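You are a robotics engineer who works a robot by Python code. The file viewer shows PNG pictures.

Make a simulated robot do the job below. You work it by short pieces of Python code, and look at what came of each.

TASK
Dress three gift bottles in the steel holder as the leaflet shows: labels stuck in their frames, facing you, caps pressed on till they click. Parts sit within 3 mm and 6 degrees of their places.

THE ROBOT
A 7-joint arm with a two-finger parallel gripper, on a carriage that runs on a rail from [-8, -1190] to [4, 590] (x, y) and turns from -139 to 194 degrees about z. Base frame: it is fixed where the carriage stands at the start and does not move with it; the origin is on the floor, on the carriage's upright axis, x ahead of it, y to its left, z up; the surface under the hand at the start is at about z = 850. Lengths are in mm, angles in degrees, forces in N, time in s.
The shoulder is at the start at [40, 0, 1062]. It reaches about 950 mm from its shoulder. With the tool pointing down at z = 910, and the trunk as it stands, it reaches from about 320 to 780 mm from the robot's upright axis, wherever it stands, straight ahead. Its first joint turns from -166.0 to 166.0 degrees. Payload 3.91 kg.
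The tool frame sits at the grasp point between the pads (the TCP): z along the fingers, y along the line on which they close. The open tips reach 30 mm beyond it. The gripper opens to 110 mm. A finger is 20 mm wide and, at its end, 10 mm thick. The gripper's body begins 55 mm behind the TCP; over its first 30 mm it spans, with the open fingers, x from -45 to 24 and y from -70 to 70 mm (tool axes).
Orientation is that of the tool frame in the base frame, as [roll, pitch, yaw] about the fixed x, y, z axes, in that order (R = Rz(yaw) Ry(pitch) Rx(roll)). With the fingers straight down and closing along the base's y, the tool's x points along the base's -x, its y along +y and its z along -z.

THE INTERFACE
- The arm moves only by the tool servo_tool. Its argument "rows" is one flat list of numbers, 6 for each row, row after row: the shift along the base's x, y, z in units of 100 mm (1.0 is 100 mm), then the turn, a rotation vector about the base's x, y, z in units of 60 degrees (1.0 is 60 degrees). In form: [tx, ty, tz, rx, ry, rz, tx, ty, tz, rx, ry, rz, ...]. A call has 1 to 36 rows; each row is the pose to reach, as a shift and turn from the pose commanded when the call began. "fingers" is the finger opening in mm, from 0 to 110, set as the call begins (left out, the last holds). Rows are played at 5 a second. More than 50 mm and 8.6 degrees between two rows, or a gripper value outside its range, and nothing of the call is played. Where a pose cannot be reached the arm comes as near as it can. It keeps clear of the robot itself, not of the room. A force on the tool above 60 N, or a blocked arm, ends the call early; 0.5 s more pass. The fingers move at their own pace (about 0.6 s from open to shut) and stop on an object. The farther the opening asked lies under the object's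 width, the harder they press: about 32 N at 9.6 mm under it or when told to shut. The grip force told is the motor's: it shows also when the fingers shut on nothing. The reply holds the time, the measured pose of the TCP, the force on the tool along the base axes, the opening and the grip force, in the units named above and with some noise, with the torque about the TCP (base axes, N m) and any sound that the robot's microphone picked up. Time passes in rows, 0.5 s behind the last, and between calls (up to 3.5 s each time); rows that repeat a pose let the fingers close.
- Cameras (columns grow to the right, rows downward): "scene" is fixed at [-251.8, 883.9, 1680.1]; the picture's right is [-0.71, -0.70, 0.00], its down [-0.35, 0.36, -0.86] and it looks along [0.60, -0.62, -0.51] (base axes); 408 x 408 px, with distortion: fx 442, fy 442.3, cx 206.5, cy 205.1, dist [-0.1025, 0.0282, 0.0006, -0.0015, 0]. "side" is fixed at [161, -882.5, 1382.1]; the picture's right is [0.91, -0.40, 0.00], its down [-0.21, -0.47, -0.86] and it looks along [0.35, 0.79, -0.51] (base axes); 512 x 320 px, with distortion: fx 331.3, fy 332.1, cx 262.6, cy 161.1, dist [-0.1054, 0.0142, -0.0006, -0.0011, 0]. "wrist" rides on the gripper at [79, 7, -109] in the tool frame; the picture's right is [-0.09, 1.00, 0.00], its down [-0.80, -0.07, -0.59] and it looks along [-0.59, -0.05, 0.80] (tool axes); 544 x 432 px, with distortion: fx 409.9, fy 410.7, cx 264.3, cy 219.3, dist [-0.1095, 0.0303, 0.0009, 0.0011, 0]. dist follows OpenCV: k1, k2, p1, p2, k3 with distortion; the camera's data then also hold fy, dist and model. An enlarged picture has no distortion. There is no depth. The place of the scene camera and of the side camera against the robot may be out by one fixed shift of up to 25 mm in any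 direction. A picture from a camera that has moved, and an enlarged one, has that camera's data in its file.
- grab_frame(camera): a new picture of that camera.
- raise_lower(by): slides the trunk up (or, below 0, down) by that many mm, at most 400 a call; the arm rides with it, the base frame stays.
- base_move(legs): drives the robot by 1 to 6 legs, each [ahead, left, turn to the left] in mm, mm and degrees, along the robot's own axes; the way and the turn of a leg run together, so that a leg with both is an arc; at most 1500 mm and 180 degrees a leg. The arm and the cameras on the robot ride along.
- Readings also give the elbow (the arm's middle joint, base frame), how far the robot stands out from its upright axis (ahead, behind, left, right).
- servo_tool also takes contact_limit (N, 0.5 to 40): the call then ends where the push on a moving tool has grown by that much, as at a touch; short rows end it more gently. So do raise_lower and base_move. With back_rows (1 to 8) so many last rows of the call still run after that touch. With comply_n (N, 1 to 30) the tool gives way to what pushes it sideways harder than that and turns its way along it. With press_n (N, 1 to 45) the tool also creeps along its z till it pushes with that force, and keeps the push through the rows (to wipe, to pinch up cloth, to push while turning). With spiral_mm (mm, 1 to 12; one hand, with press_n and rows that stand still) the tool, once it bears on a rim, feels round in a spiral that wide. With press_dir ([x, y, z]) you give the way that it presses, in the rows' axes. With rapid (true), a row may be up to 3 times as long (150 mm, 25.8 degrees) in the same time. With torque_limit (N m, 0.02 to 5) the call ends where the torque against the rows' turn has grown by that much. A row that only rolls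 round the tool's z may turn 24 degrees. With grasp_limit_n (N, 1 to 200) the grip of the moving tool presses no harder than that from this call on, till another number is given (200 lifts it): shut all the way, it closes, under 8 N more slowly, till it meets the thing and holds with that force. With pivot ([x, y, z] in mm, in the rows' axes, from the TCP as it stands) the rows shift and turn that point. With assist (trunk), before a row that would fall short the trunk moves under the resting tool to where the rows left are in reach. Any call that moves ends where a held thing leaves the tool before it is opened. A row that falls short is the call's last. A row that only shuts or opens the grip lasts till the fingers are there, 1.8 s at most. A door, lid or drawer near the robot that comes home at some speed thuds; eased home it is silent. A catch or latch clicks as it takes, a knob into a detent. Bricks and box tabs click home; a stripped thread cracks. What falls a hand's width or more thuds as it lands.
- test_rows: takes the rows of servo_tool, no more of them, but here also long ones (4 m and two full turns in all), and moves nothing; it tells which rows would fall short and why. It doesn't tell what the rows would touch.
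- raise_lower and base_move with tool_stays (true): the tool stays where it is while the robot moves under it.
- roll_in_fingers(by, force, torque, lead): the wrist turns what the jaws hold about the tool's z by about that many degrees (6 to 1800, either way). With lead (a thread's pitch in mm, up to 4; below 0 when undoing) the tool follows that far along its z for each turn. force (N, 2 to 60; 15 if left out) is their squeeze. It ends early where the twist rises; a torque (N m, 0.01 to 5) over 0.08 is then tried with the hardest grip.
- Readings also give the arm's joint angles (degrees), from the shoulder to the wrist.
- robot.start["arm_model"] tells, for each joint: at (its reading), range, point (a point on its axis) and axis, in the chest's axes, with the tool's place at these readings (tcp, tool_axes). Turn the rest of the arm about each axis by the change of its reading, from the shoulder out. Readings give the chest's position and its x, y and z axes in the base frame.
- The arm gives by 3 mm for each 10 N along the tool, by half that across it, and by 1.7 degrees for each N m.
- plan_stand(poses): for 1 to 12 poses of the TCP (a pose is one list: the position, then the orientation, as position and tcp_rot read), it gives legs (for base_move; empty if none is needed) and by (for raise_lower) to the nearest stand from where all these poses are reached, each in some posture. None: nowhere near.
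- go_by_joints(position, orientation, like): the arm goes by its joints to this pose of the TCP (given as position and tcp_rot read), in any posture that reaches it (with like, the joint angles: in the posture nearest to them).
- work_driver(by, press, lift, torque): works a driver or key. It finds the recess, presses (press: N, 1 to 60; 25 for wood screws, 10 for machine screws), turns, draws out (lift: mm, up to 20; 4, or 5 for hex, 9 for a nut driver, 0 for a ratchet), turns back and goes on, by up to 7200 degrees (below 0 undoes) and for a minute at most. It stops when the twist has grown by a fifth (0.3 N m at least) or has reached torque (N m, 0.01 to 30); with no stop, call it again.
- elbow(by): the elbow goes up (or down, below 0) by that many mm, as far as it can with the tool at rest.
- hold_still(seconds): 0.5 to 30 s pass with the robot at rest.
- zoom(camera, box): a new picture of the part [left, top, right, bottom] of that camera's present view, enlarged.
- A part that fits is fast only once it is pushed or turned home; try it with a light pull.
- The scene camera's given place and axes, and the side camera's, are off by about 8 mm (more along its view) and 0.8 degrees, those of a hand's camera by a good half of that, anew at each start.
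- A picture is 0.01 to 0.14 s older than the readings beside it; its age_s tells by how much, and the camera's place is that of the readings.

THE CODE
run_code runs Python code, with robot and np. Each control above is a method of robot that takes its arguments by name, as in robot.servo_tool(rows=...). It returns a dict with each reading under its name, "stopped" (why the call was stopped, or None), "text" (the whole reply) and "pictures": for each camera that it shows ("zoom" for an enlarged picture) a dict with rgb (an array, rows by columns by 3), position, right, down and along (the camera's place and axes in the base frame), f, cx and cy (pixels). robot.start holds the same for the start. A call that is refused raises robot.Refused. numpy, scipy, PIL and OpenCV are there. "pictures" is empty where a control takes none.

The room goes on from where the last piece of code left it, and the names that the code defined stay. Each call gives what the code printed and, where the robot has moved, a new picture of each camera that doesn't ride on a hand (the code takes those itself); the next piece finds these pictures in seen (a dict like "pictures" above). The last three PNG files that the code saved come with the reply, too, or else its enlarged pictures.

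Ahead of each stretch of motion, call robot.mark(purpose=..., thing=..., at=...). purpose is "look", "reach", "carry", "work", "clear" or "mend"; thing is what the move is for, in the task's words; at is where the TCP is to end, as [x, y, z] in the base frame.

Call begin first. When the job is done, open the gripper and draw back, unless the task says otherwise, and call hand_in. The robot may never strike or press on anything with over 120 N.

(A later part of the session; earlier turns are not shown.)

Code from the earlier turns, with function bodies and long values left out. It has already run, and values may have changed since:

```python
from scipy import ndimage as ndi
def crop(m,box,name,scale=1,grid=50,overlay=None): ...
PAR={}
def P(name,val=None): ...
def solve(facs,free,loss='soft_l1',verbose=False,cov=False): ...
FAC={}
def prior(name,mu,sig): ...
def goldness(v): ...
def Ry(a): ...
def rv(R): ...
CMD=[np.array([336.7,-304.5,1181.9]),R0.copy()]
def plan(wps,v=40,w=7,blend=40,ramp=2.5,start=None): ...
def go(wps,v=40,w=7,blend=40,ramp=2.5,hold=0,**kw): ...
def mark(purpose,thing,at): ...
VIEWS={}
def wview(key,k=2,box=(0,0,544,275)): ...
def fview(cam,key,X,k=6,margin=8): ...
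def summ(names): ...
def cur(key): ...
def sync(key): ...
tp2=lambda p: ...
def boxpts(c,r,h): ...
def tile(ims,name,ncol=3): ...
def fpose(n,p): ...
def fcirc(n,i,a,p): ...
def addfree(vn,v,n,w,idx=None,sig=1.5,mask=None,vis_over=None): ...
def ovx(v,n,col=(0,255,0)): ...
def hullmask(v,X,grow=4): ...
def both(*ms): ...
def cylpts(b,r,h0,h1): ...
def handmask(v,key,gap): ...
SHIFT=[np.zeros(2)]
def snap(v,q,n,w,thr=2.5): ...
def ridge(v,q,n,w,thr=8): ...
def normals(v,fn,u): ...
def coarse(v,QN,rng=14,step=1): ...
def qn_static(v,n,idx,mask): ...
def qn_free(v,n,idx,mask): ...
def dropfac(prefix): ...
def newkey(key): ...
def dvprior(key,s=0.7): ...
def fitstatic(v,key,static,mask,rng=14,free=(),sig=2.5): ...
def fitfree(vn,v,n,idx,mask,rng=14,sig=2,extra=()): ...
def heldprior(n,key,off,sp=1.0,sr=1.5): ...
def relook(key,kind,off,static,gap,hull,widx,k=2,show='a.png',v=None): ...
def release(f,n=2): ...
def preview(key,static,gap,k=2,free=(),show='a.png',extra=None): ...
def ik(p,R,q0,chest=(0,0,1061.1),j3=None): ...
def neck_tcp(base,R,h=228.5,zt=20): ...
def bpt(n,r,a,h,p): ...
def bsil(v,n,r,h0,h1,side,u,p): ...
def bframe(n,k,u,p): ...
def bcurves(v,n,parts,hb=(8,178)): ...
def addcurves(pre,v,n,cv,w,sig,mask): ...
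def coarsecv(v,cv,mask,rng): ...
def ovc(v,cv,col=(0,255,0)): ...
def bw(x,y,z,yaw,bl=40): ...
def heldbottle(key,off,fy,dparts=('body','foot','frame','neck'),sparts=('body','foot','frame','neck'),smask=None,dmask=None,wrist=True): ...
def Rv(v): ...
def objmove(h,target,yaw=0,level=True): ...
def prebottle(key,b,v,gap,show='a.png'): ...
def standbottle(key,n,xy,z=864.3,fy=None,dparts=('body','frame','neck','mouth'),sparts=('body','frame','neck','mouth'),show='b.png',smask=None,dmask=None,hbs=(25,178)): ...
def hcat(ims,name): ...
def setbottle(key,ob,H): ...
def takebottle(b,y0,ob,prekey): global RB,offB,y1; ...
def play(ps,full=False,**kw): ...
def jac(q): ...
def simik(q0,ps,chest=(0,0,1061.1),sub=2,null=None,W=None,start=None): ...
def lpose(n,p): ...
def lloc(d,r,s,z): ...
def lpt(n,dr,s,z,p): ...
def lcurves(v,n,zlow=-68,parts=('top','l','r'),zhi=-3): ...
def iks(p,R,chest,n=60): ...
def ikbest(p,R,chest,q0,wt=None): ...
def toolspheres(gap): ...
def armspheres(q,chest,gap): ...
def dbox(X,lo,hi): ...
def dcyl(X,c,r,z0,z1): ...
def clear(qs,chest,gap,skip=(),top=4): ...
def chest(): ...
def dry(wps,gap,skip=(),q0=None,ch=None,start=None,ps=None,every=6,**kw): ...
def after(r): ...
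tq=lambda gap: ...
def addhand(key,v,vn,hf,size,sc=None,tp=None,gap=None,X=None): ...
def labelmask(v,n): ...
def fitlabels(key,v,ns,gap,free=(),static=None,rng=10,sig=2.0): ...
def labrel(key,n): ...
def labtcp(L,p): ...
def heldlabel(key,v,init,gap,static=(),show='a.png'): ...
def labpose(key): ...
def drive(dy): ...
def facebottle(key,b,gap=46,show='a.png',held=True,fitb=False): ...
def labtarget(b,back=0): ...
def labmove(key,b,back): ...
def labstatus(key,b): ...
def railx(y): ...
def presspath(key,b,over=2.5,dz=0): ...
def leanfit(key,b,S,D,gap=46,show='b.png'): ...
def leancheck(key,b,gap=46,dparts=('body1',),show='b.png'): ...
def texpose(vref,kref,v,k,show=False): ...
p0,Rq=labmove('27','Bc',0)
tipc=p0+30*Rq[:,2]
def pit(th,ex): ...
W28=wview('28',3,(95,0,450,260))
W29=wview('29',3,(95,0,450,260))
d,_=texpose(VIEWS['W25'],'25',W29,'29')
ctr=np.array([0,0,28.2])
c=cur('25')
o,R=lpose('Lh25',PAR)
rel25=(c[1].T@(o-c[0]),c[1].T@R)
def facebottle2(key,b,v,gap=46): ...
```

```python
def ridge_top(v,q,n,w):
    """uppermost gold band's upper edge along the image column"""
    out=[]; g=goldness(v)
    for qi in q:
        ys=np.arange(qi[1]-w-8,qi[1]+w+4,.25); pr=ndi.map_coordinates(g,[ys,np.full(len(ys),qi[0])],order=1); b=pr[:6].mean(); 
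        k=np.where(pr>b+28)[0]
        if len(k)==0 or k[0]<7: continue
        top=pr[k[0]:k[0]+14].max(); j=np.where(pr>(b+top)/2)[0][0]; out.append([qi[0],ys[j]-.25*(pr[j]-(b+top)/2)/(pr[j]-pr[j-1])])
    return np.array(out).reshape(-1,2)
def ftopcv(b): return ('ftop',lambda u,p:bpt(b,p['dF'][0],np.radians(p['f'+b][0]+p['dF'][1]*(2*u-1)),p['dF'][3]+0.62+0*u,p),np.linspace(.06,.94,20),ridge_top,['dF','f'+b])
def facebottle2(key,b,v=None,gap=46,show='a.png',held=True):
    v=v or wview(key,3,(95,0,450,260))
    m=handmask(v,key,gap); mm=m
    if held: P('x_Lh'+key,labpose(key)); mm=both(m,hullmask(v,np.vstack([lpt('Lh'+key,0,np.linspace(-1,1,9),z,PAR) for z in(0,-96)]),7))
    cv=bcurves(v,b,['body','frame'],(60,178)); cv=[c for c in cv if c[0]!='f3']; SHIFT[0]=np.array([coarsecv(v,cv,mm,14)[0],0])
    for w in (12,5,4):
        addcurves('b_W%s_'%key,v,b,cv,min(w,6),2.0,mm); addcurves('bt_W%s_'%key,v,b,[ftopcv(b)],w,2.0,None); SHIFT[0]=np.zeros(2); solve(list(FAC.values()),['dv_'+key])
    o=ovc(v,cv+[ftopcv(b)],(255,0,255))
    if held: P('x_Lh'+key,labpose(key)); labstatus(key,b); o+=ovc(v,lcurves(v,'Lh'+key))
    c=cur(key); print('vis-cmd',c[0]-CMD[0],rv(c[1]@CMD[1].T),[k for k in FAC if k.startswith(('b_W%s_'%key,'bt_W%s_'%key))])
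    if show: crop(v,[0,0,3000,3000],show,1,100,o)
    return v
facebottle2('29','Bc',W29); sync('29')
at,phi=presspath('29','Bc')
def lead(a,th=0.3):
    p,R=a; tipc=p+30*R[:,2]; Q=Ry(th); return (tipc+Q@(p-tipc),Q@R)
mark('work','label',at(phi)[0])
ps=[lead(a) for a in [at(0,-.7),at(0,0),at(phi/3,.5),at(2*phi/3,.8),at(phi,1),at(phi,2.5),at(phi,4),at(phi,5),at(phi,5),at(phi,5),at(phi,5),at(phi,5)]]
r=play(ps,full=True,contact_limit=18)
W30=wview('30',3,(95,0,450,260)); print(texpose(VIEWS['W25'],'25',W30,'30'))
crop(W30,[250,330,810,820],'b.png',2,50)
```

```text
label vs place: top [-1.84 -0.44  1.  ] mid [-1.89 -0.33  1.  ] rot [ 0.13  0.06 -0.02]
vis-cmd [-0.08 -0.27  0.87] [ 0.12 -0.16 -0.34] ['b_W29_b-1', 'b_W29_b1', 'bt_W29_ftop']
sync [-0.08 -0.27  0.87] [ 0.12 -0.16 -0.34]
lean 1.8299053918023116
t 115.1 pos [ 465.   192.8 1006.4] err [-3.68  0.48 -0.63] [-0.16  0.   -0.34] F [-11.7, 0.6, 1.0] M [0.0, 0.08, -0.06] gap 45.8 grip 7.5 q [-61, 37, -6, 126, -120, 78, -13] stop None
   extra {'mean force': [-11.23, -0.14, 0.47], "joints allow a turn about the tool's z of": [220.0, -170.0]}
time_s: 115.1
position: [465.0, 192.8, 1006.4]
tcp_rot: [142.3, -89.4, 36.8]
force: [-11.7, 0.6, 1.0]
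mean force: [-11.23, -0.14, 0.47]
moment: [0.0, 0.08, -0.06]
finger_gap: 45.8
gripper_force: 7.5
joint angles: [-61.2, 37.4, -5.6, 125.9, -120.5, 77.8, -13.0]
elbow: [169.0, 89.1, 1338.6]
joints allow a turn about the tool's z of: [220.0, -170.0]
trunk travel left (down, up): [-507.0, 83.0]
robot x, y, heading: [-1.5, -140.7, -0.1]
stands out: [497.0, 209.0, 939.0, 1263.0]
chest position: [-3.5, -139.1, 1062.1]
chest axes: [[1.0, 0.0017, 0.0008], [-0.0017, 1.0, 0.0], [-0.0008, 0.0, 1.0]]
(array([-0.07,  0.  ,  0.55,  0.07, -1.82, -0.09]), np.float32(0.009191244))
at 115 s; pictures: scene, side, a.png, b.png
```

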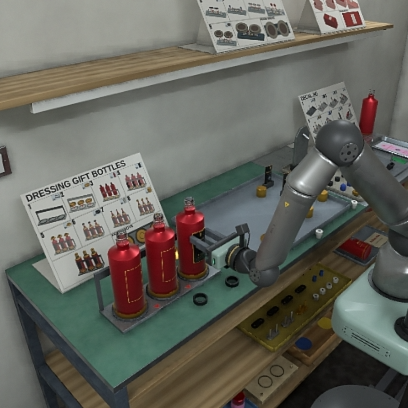

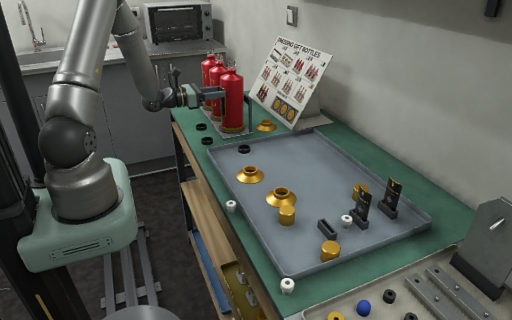

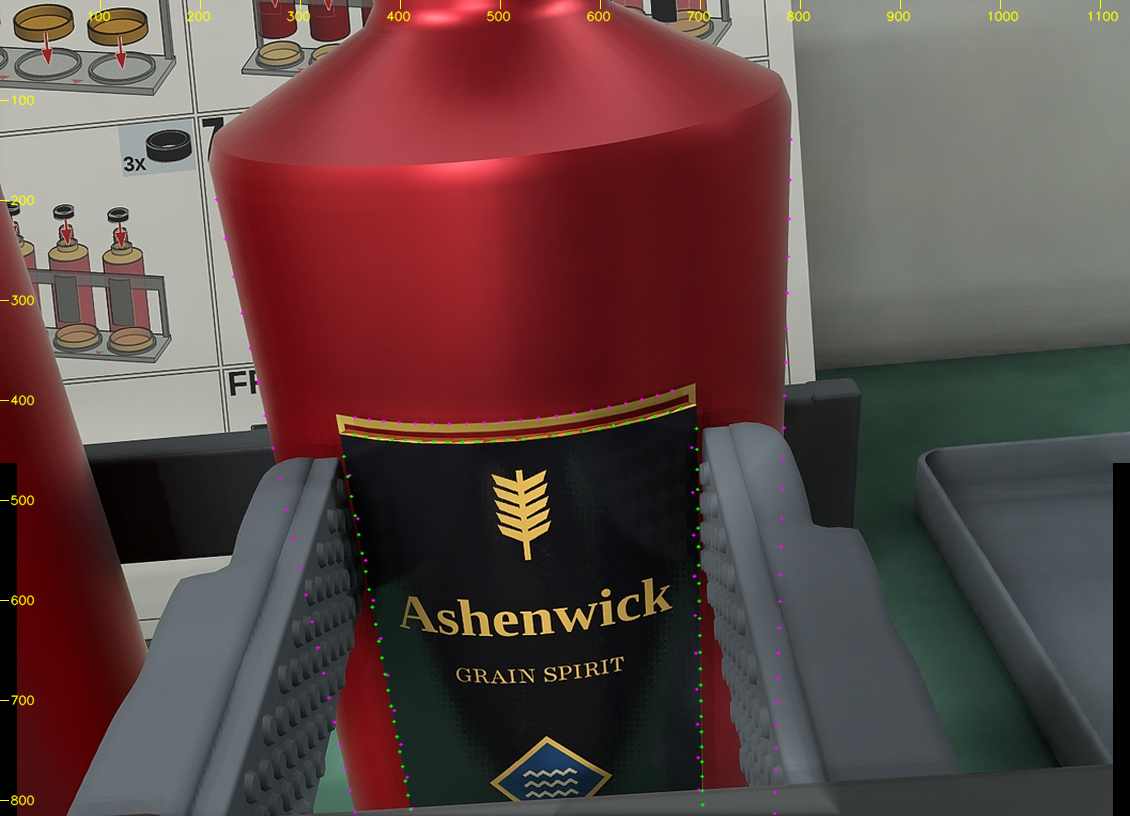

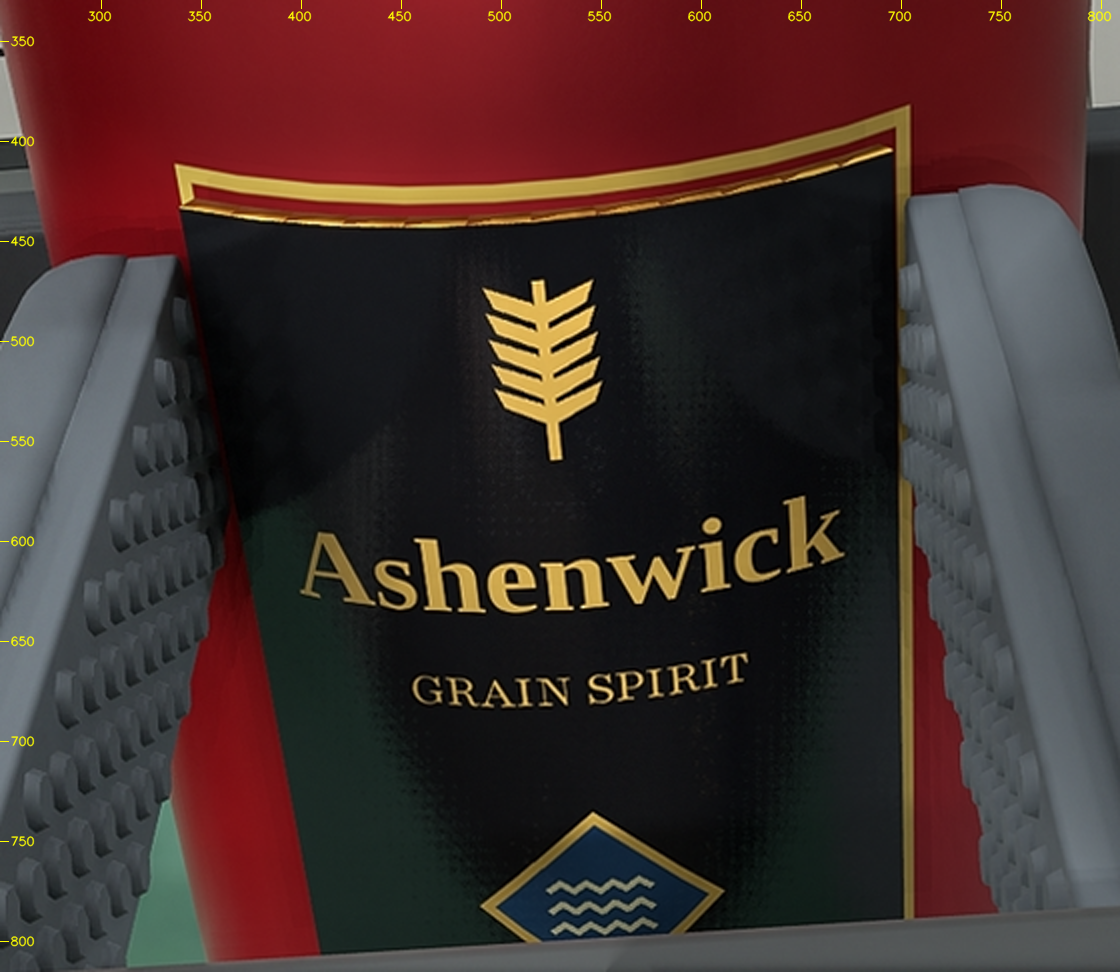

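```python
def pullpose(at,b,f):
    p,R=at(0); piv=PAR['x_'+b][:3]+[-39,0,0]; Q=Ry(-f); return (piv+Q@(p-piv),Q@R)
ps=[lead(a) for a in [at(phi,3),at(phi,1),at(2*phi/3,.8),at(phi/3,.5),at(0,0),pullpose(at,'Bc',.4),pullpose(at,'Bc',.8),pullpose(at,'Bc',.8),pullpose(at,'Bc',.8),pullpose(at,'Bc',.8)]]
r=play(ps)
W31=wview('31',3,(95,0,450,260)); print(texpose(VIEWS['W25'],'25',W31,'31'))
crop(W31,[250,330,810,820],'a.png',2,50)
leancheck('31','Bc')
```

```text
t 117.2 pos [ 456.8  193.  1002. ] err [-0.47  0.63 -1.5 ] [-0.14 -0.12 -0.14] F [-0.3, -0.5, -0.6] M [-0.01, 0.01, 0.01] gap 45.4 grip 8.2 q [-62, 39, -6, 126, -120, 82, -11] stop None
   extra {'mean force': [-0.24, -0.12, -0.25], "joints allow a turn about the tool's z of": [210.0, -170.0]}
(array([-0.08,  0.  ,  0.55,  0.06, -1.82, -0.09]), np.float32(0.009815249))
Bc31 [523.14 191.75 865.11   0.15   0.07] was [522.44 191.55 865.33  -0.     0.  ]
at 117 s; pictures: scene, side, a.png, b.png
```

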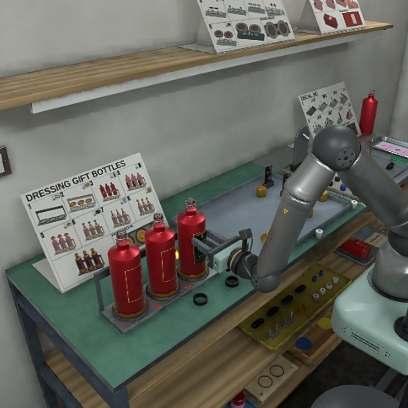

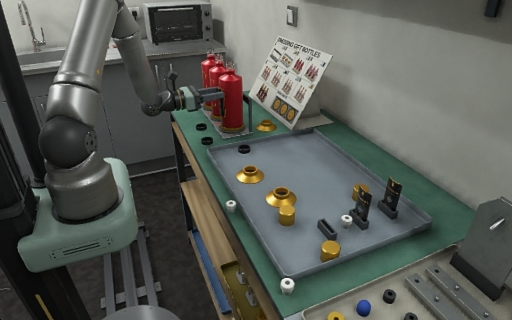

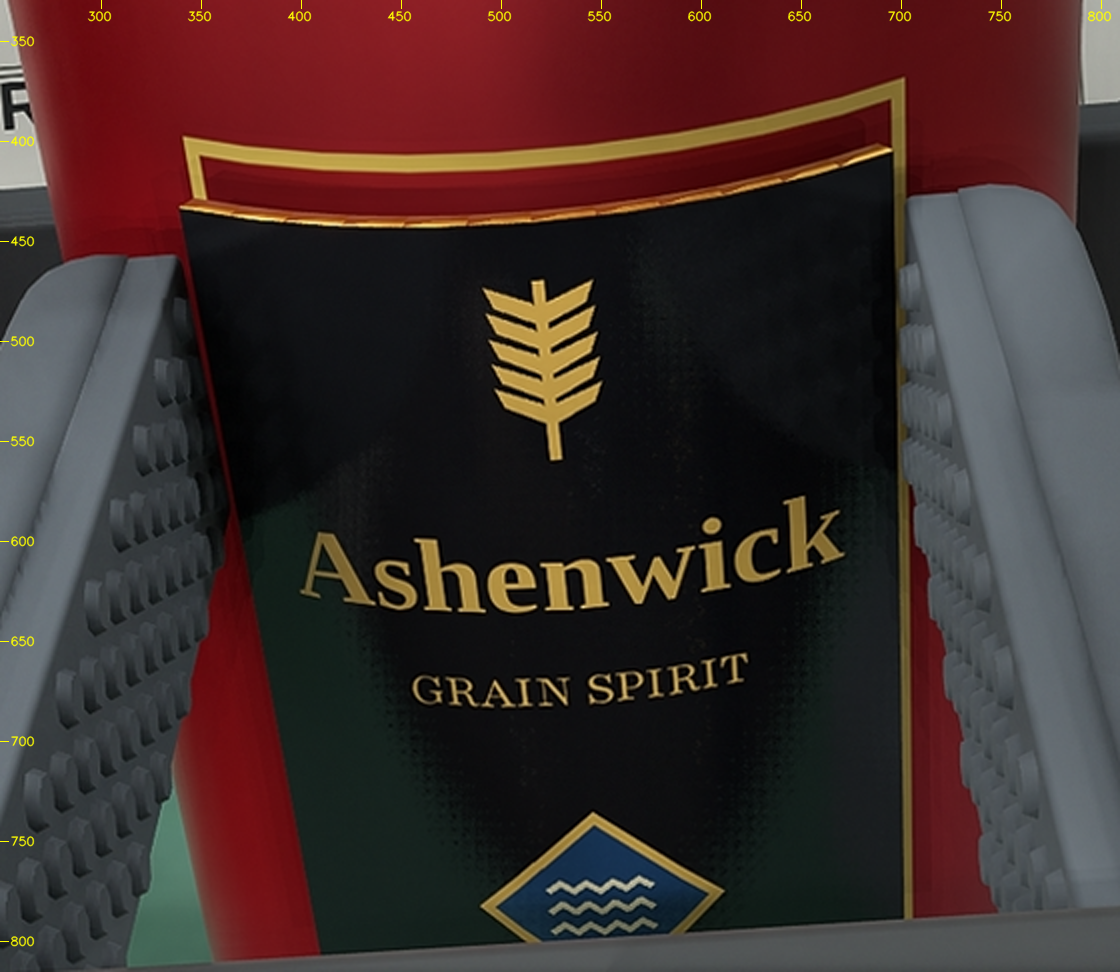

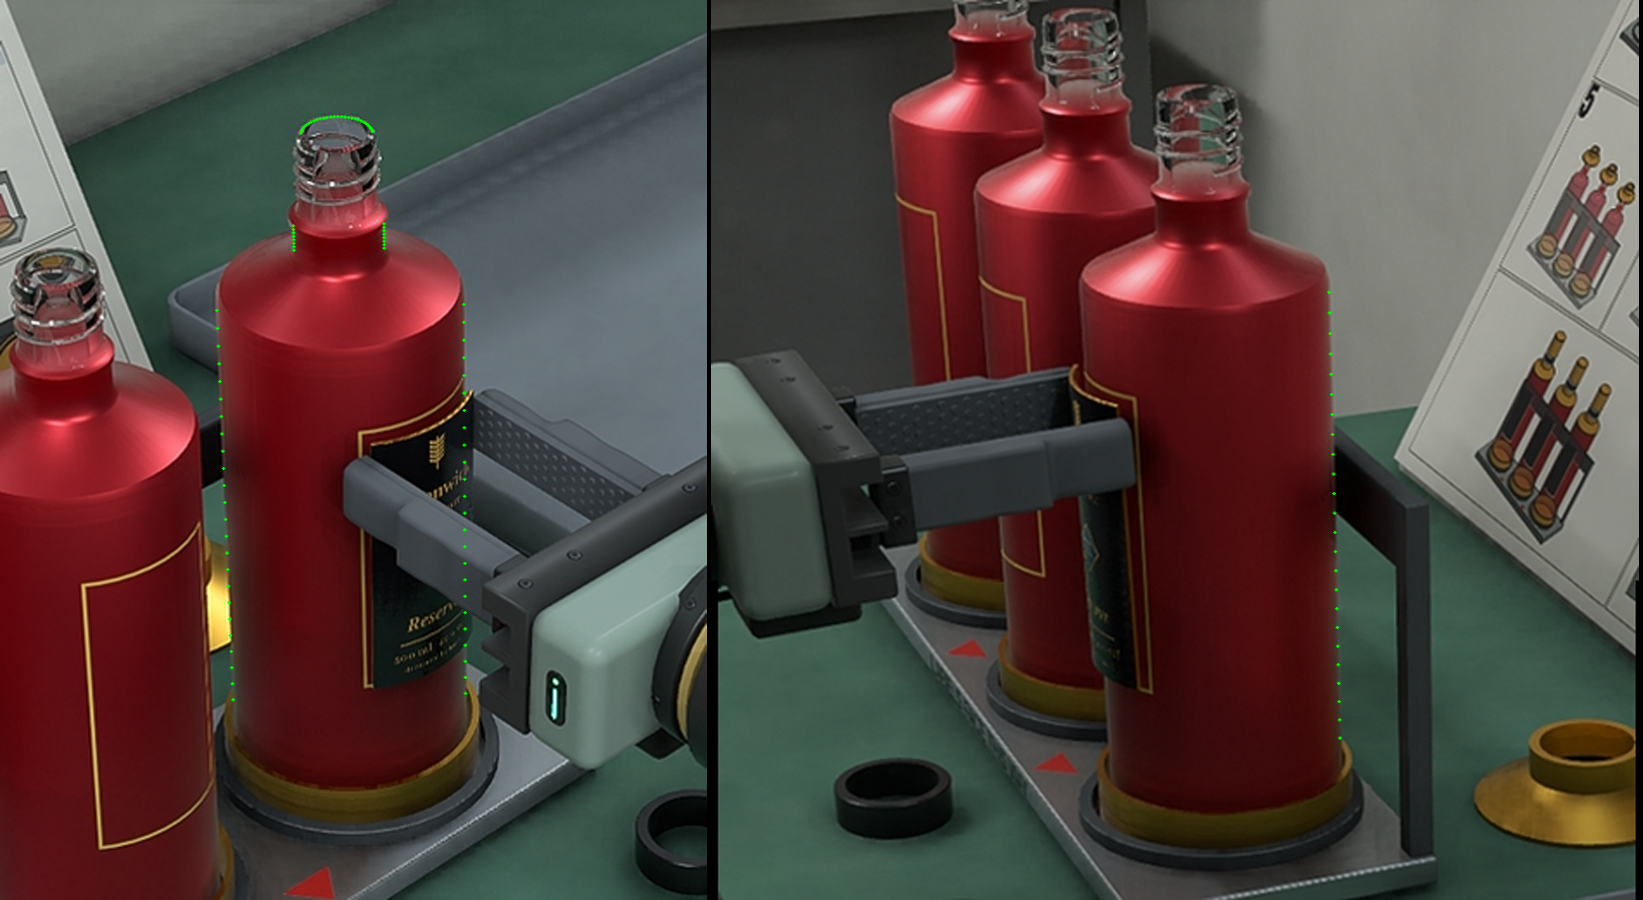

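```python
def rebottle(b,xy):
    for k in list(FAC):
        if 'x_'+b in FAC[k][1] and not k.startswith('p_'+b): del FAC[k]
    PAR['x_'+b][:2]=xy; FAC['p_'+b+'2']=prior('x_'+b,PAR['x_'+b],[.3,.3,.2,.03,.03]); FAC['p_f'+b]=prior('f'+b,PAR['f'+b],[.5])
rebottle('Bc',PAR['x_Bc31'][:2]+[0.1,-0.25])
facebottle2('31','Bc',W31,show=None); sync('31')
at,phi=presspath('31','Bc')
mark('mend','label',at(0,-30)[0])
a=lead(at(0,-30),1.8)
go([a],v=15)
mark('work','label',at(phi)[0])
ps=plan([lead(at(0,-2.5),1.8)],v=10,ramp=2)+[lead(a,1.8) for a in [at(0,-1.2),at(0,-.2),at(phi/2,.3),at(phi,.6),at(phi,2),at(phi,3.2),at(phi,4.4),at(phi,5.6),at(phi,5.6),at(phi,5.6),at(phi,5.6),at(phi,5.6)]]
r=play(ps,full=True,contact_limit=20)
W32=wview('32',3,(95,0,450,260)); print(texpose(VIEWS['W25'],'25',W32,'32'))
crop(W32,[250,330,810,820],'a.png',2,50)
XX=boxpts([500,191,900],45,130); S32=fview('scene','32',XX,6,0); D32=fview('side','32',XX,6,0)
hcat([crop(v,[0,0,3000,3000],None,1000/v['rgb'].shape[0],0) for v in (S32,D32)],'b.png')
```

```text
label vs place: top [-2.63  0.28 -0.72] mid [-2.22  0.11 -0.72] rot [-0.2  -0.49  0.23]
vis-cmd [ 0.23  0.09 -0.77] [-0.09 -0.15 -0.11] ['b_W31_b-1', 'b_W31_b1', 'bt_W31_ftop']
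sync [ 0.23  0.09 -0.77] [-0.09 -0.15 -0.11]
lean 1.4535023635805067
t 118.5 pos [ 428.7  192.6 1004.9] err [-1.31 -0.13  1.13] [-0.04 -0.05 -0.41] F [0.1, 0.6, -0.2] M [0.03, 0.03, 0.04] gap 45.4 grip 7.6 q [-64, 37, -4, 129, -116, 82, -12] stop None
   extra {"joints allow a turn about the tool's z of": [190.0, -170.0]}
t 122.4 pos [ 464.4  192.1 1008.4] err [-4.76 -0.14  1.19] [-0.09 -0.1   0.2 ] F [-10.2, -0.2, -0.6] M [0.01, -0.03, -0.1] gap 45.6 grip 6.5 q [-61, 37, -5, 126, -120, 77, -13] stop None
   extra {'mean force': [-11.47, 0.14, -0.02], "joints allow a turn about the tool's z of": [220.0, -170.0]}
time_s: 122.4
position: [464.4, 192.1, 1008.4]
tcp_rot: [175.7, -88.5, 3.7]
force: [-10.2, -0.2, -0.6]
mean force: [-11.47, 0.14, -0.02]
moment: [0.01, -0.03, -0.1]
finger_gap: 45.6
gripper_force: 6.5
joint angles: [-60.8, 36.6, -5.2, 126.1, -120.4, 76.7, -13.4]
elbow: [168.5, 86.2, 1343.7]
joints allow a turn about the tool's z of: [220.0, -170.0]
trunk travel left (down, up): [-507.0, 83.0]
robot x, y, heading: [-1.5, -140.7, -0.1]
stands out: [497.0, 209.0, 939.0, 1263.0]
chest position: [-2.4, -137.9, 1061.4]
chest axes: [[1.0, 0.0017, 0.0008], [-0.0017, 1.0, 0.0], [-0.0008, 0.0, 1.0]]
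(array([-0.08,  0.01,  0.79,  0.14, -0.51, -0.16]), np.float32(0.008809837))
at 122 s; pictures: scene, side, a.png, b.png
```

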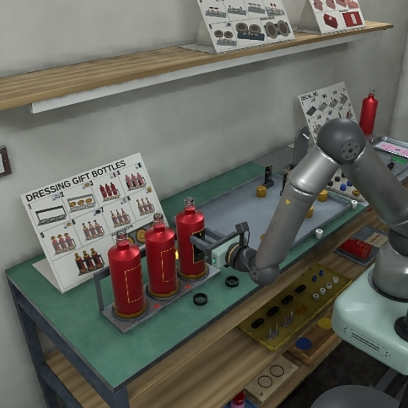

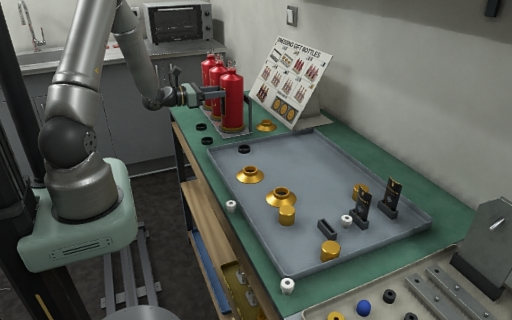

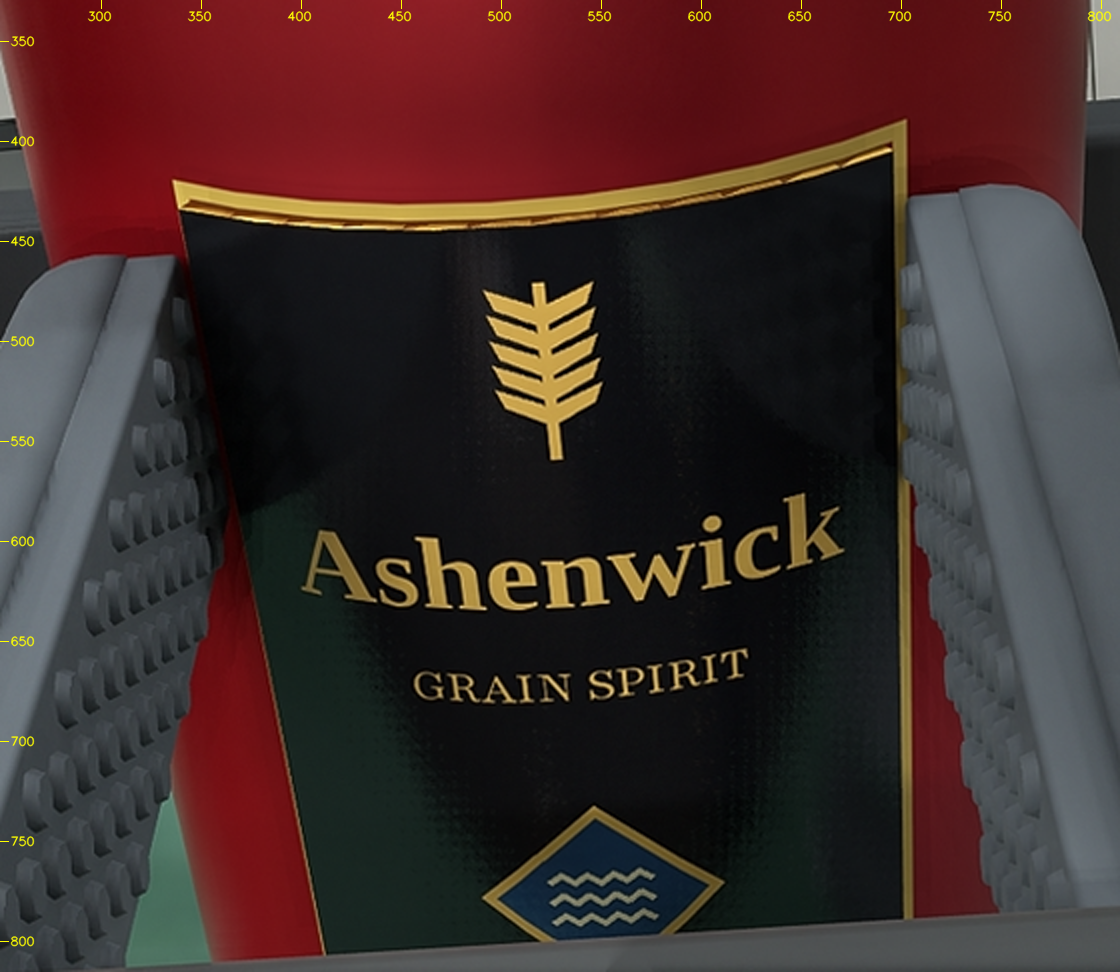

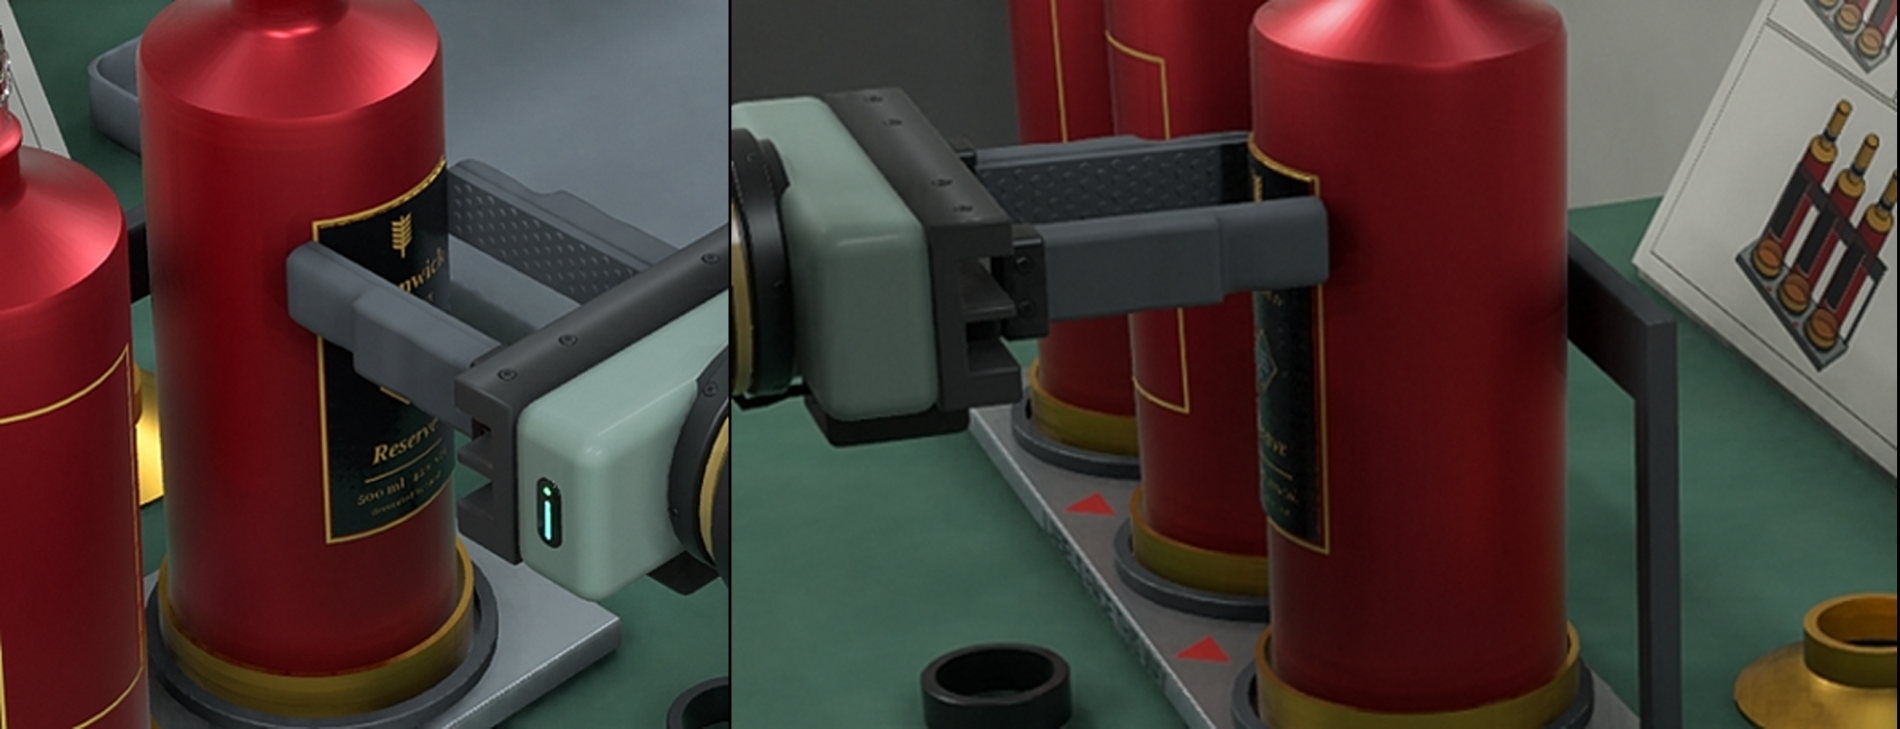

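```python
import inspect
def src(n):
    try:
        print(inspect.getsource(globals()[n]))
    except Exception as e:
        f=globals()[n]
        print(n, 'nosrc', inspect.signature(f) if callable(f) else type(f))
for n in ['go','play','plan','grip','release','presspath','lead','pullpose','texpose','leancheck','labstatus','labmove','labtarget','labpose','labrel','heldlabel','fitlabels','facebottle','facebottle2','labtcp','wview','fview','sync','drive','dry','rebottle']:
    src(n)
```

```text
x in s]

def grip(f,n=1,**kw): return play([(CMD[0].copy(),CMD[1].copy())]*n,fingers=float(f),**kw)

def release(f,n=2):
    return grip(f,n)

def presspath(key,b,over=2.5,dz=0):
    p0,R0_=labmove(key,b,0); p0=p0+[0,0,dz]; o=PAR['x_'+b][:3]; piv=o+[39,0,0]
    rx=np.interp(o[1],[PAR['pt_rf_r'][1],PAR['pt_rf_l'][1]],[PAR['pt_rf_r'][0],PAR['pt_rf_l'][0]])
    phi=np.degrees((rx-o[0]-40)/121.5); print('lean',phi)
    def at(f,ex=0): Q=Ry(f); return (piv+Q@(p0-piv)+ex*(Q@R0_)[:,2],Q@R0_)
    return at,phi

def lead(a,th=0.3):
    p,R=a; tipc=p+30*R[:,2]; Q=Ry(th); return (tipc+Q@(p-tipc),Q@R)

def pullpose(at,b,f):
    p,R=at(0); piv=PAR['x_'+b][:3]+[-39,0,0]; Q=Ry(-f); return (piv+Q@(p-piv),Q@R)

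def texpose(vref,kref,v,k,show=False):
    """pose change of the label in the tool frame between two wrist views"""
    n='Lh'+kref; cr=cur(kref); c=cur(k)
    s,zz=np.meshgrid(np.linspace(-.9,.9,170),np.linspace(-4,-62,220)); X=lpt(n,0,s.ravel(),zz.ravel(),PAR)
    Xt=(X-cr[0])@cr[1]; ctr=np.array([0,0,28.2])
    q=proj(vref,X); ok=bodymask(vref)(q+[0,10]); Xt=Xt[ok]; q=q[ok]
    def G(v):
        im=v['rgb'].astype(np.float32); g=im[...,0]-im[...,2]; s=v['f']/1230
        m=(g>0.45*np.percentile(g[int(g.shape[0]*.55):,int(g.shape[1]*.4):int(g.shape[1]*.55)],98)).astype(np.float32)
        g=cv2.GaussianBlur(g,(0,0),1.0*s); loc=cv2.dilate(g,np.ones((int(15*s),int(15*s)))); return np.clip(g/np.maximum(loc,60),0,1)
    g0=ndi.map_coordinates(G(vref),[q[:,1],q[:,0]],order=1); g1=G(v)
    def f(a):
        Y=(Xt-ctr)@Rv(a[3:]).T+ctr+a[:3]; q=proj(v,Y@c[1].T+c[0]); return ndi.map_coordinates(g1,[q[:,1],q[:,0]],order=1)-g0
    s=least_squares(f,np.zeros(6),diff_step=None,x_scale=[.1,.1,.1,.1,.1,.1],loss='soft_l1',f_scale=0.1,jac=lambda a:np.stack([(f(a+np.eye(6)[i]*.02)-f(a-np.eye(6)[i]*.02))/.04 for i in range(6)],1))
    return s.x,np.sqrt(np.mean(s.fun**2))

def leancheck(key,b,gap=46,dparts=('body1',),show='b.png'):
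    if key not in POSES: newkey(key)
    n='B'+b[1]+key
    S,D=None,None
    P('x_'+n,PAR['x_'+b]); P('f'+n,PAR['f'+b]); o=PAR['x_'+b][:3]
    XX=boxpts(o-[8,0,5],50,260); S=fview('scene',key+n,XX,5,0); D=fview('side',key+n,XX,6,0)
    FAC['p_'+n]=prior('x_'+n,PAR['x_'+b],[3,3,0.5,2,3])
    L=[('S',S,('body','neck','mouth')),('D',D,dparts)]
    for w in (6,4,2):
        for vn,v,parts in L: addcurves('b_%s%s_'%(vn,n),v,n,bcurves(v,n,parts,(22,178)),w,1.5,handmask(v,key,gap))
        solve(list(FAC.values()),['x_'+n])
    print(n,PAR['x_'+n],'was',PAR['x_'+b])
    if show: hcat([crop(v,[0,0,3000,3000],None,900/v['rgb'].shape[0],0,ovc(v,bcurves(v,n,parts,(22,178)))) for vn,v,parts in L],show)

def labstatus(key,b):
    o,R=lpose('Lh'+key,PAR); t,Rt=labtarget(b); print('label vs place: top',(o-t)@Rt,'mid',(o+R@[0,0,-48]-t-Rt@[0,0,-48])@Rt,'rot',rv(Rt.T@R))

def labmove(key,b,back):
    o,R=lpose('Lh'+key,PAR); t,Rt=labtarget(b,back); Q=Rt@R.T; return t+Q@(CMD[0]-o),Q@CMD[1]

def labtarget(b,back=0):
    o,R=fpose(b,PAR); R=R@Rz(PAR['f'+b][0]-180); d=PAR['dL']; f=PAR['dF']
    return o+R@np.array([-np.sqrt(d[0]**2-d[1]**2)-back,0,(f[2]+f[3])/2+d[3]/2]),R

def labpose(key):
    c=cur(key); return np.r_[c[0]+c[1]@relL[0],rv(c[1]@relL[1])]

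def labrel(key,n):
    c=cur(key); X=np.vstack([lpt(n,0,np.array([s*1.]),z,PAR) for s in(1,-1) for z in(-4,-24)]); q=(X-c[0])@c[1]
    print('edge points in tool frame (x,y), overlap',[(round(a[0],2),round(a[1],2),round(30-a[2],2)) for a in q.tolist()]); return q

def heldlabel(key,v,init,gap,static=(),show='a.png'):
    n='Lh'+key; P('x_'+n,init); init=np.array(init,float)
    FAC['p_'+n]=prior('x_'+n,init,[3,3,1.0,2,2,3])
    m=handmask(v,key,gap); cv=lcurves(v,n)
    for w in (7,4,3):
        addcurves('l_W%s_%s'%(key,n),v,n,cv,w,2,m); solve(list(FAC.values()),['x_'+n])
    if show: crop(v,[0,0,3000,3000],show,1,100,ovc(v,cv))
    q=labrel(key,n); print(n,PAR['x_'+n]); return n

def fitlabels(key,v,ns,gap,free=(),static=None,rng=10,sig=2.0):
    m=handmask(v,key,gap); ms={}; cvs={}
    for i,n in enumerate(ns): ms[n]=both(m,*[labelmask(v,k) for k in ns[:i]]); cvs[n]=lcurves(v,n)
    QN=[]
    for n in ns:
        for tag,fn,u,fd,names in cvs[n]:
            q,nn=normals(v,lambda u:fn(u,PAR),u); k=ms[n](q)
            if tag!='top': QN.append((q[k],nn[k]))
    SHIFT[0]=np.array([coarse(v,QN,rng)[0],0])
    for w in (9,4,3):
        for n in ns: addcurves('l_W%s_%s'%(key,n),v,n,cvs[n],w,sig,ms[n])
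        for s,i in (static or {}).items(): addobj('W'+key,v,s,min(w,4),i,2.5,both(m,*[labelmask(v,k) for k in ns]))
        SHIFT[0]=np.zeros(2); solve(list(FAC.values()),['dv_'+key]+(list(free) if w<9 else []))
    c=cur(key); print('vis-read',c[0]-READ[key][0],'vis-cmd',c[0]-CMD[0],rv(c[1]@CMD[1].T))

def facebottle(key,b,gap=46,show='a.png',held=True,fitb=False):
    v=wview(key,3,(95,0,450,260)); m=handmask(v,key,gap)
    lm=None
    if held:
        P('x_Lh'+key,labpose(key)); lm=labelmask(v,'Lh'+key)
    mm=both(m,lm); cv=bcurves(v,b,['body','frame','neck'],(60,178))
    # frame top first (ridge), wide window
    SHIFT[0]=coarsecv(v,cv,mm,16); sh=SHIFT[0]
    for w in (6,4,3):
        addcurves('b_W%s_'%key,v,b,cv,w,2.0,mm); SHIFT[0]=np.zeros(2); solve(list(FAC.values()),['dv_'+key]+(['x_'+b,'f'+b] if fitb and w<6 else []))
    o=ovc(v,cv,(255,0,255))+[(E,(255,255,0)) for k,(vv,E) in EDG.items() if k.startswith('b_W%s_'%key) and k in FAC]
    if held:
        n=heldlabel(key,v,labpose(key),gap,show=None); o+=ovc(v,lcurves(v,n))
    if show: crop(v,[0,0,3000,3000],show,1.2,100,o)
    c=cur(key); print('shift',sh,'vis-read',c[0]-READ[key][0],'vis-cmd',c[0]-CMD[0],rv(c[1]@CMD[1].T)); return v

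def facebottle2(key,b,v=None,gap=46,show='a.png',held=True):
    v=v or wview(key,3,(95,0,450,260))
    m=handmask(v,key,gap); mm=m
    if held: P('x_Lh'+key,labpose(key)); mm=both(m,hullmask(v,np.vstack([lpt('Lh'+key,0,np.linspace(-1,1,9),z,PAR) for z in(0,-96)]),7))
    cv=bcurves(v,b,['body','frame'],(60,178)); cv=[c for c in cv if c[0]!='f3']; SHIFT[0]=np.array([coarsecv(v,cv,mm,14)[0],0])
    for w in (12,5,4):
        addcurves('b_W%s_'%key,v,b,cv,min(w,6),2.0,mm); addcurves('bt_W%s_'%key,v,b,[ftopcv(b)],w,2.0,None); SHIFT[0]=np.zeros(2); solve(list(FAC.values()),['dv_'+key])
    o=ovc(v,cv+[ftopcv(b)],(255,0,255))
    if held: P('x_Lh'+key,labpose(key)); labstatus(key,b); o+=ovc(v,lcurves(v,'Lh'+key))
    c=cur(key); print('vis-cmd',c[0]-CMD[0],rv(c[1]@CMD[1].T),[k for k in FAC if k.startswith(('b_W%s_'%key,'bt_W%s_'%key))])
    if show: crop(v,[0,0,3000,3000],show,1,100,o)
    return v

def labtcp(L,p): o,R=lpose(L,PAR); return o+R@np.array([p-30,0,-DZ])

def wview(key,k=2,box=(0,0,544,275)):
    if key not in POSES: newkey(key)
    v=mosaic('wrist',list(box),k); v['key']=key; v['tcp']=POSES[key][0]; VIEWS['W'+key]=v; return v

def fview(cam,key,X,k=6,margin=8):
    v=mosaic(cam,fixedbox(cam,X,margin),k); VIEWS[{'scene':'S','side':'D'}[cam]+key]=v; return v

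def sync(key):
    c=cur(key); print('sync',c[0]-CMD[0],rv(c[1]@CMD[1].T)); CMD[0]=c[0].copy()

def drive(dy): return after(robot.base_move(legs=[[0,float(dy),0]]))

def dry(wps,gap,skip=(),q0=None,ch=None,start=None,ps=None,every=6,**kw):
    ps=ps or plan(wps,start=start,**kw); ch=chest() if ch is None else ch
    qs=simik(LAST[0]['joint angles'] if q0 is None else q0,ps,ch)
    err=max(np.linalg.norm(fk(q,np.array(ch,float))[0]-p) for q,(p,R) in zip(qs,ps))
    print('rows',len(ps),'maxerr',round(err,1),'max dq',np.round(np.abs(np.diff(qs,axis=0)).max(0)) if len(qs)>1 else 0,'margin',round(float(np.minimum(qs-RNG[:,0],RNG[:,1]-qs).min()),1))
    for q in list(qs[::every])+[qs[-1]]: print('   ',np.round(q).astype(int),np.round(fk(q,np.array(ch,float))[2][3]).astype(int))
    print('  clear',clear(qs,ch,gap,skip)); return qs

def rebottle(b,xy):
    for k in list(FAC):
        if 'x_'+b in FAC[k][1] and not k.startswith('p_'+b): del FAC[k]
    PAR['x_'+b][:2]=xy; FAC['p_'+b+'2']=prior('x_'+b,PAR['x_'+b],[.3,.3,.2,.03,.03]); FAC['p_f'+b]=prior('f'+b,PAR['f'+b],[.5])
at 122 s; pictures: none, as the robot has not moved
```

```python
from PIL import Image
print(robot.start['text'][:3000])
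a=robot.grab_frame(camera='wrist')['pictures']['wrist']['rgb']
b=robot.grab_frame(camera='scene')['pictures']['scene']['rgb']
c=robot.grab_frame(camera='side')['pictures']['side']['rgb']
im=Image.new('RGB',(544*2+408*2,432*2))
im.paste(Image.fromarray(a).resize((1088,864)),(0,0)); im.paste(Image.fromarray(b).resize((816,816)),(1088,0)); im.save('a.png')
Image.fromarray(c).resize((1536,960)).save('b.png')
```

```text
time_s: 0.0
position: [336.3, -304.6, 1182.1]
tcp_rot: [-180.0, -0.1, 180.0]
force: [0.2, -0.5, -0.8]
moment: [0.02, -0.03, 0.02]
finger_gap: 110.1
gripper_force: 0.1
joint angles: [57.8, 4.5, 12.9, 99.6, -1.0, 76.0, -44.8]
elbow: [83.6, -52.2, 1435.5]
trunk travel left (down, up): [-507.0, 83.0]
robot x, y, heading: [0.0, -1.1, 0.2]
stands out: [392.0, 209.0, 800.0, 1401.0]
chest position: [0.1, 0.8, 1061.1]
chest axes: [[1.0, 0.0, 0.0], [0.0, 1.0, 0.0], [0.0, 0.0, 1.0]]
at 122 s; pictures: a.png, b.png
```

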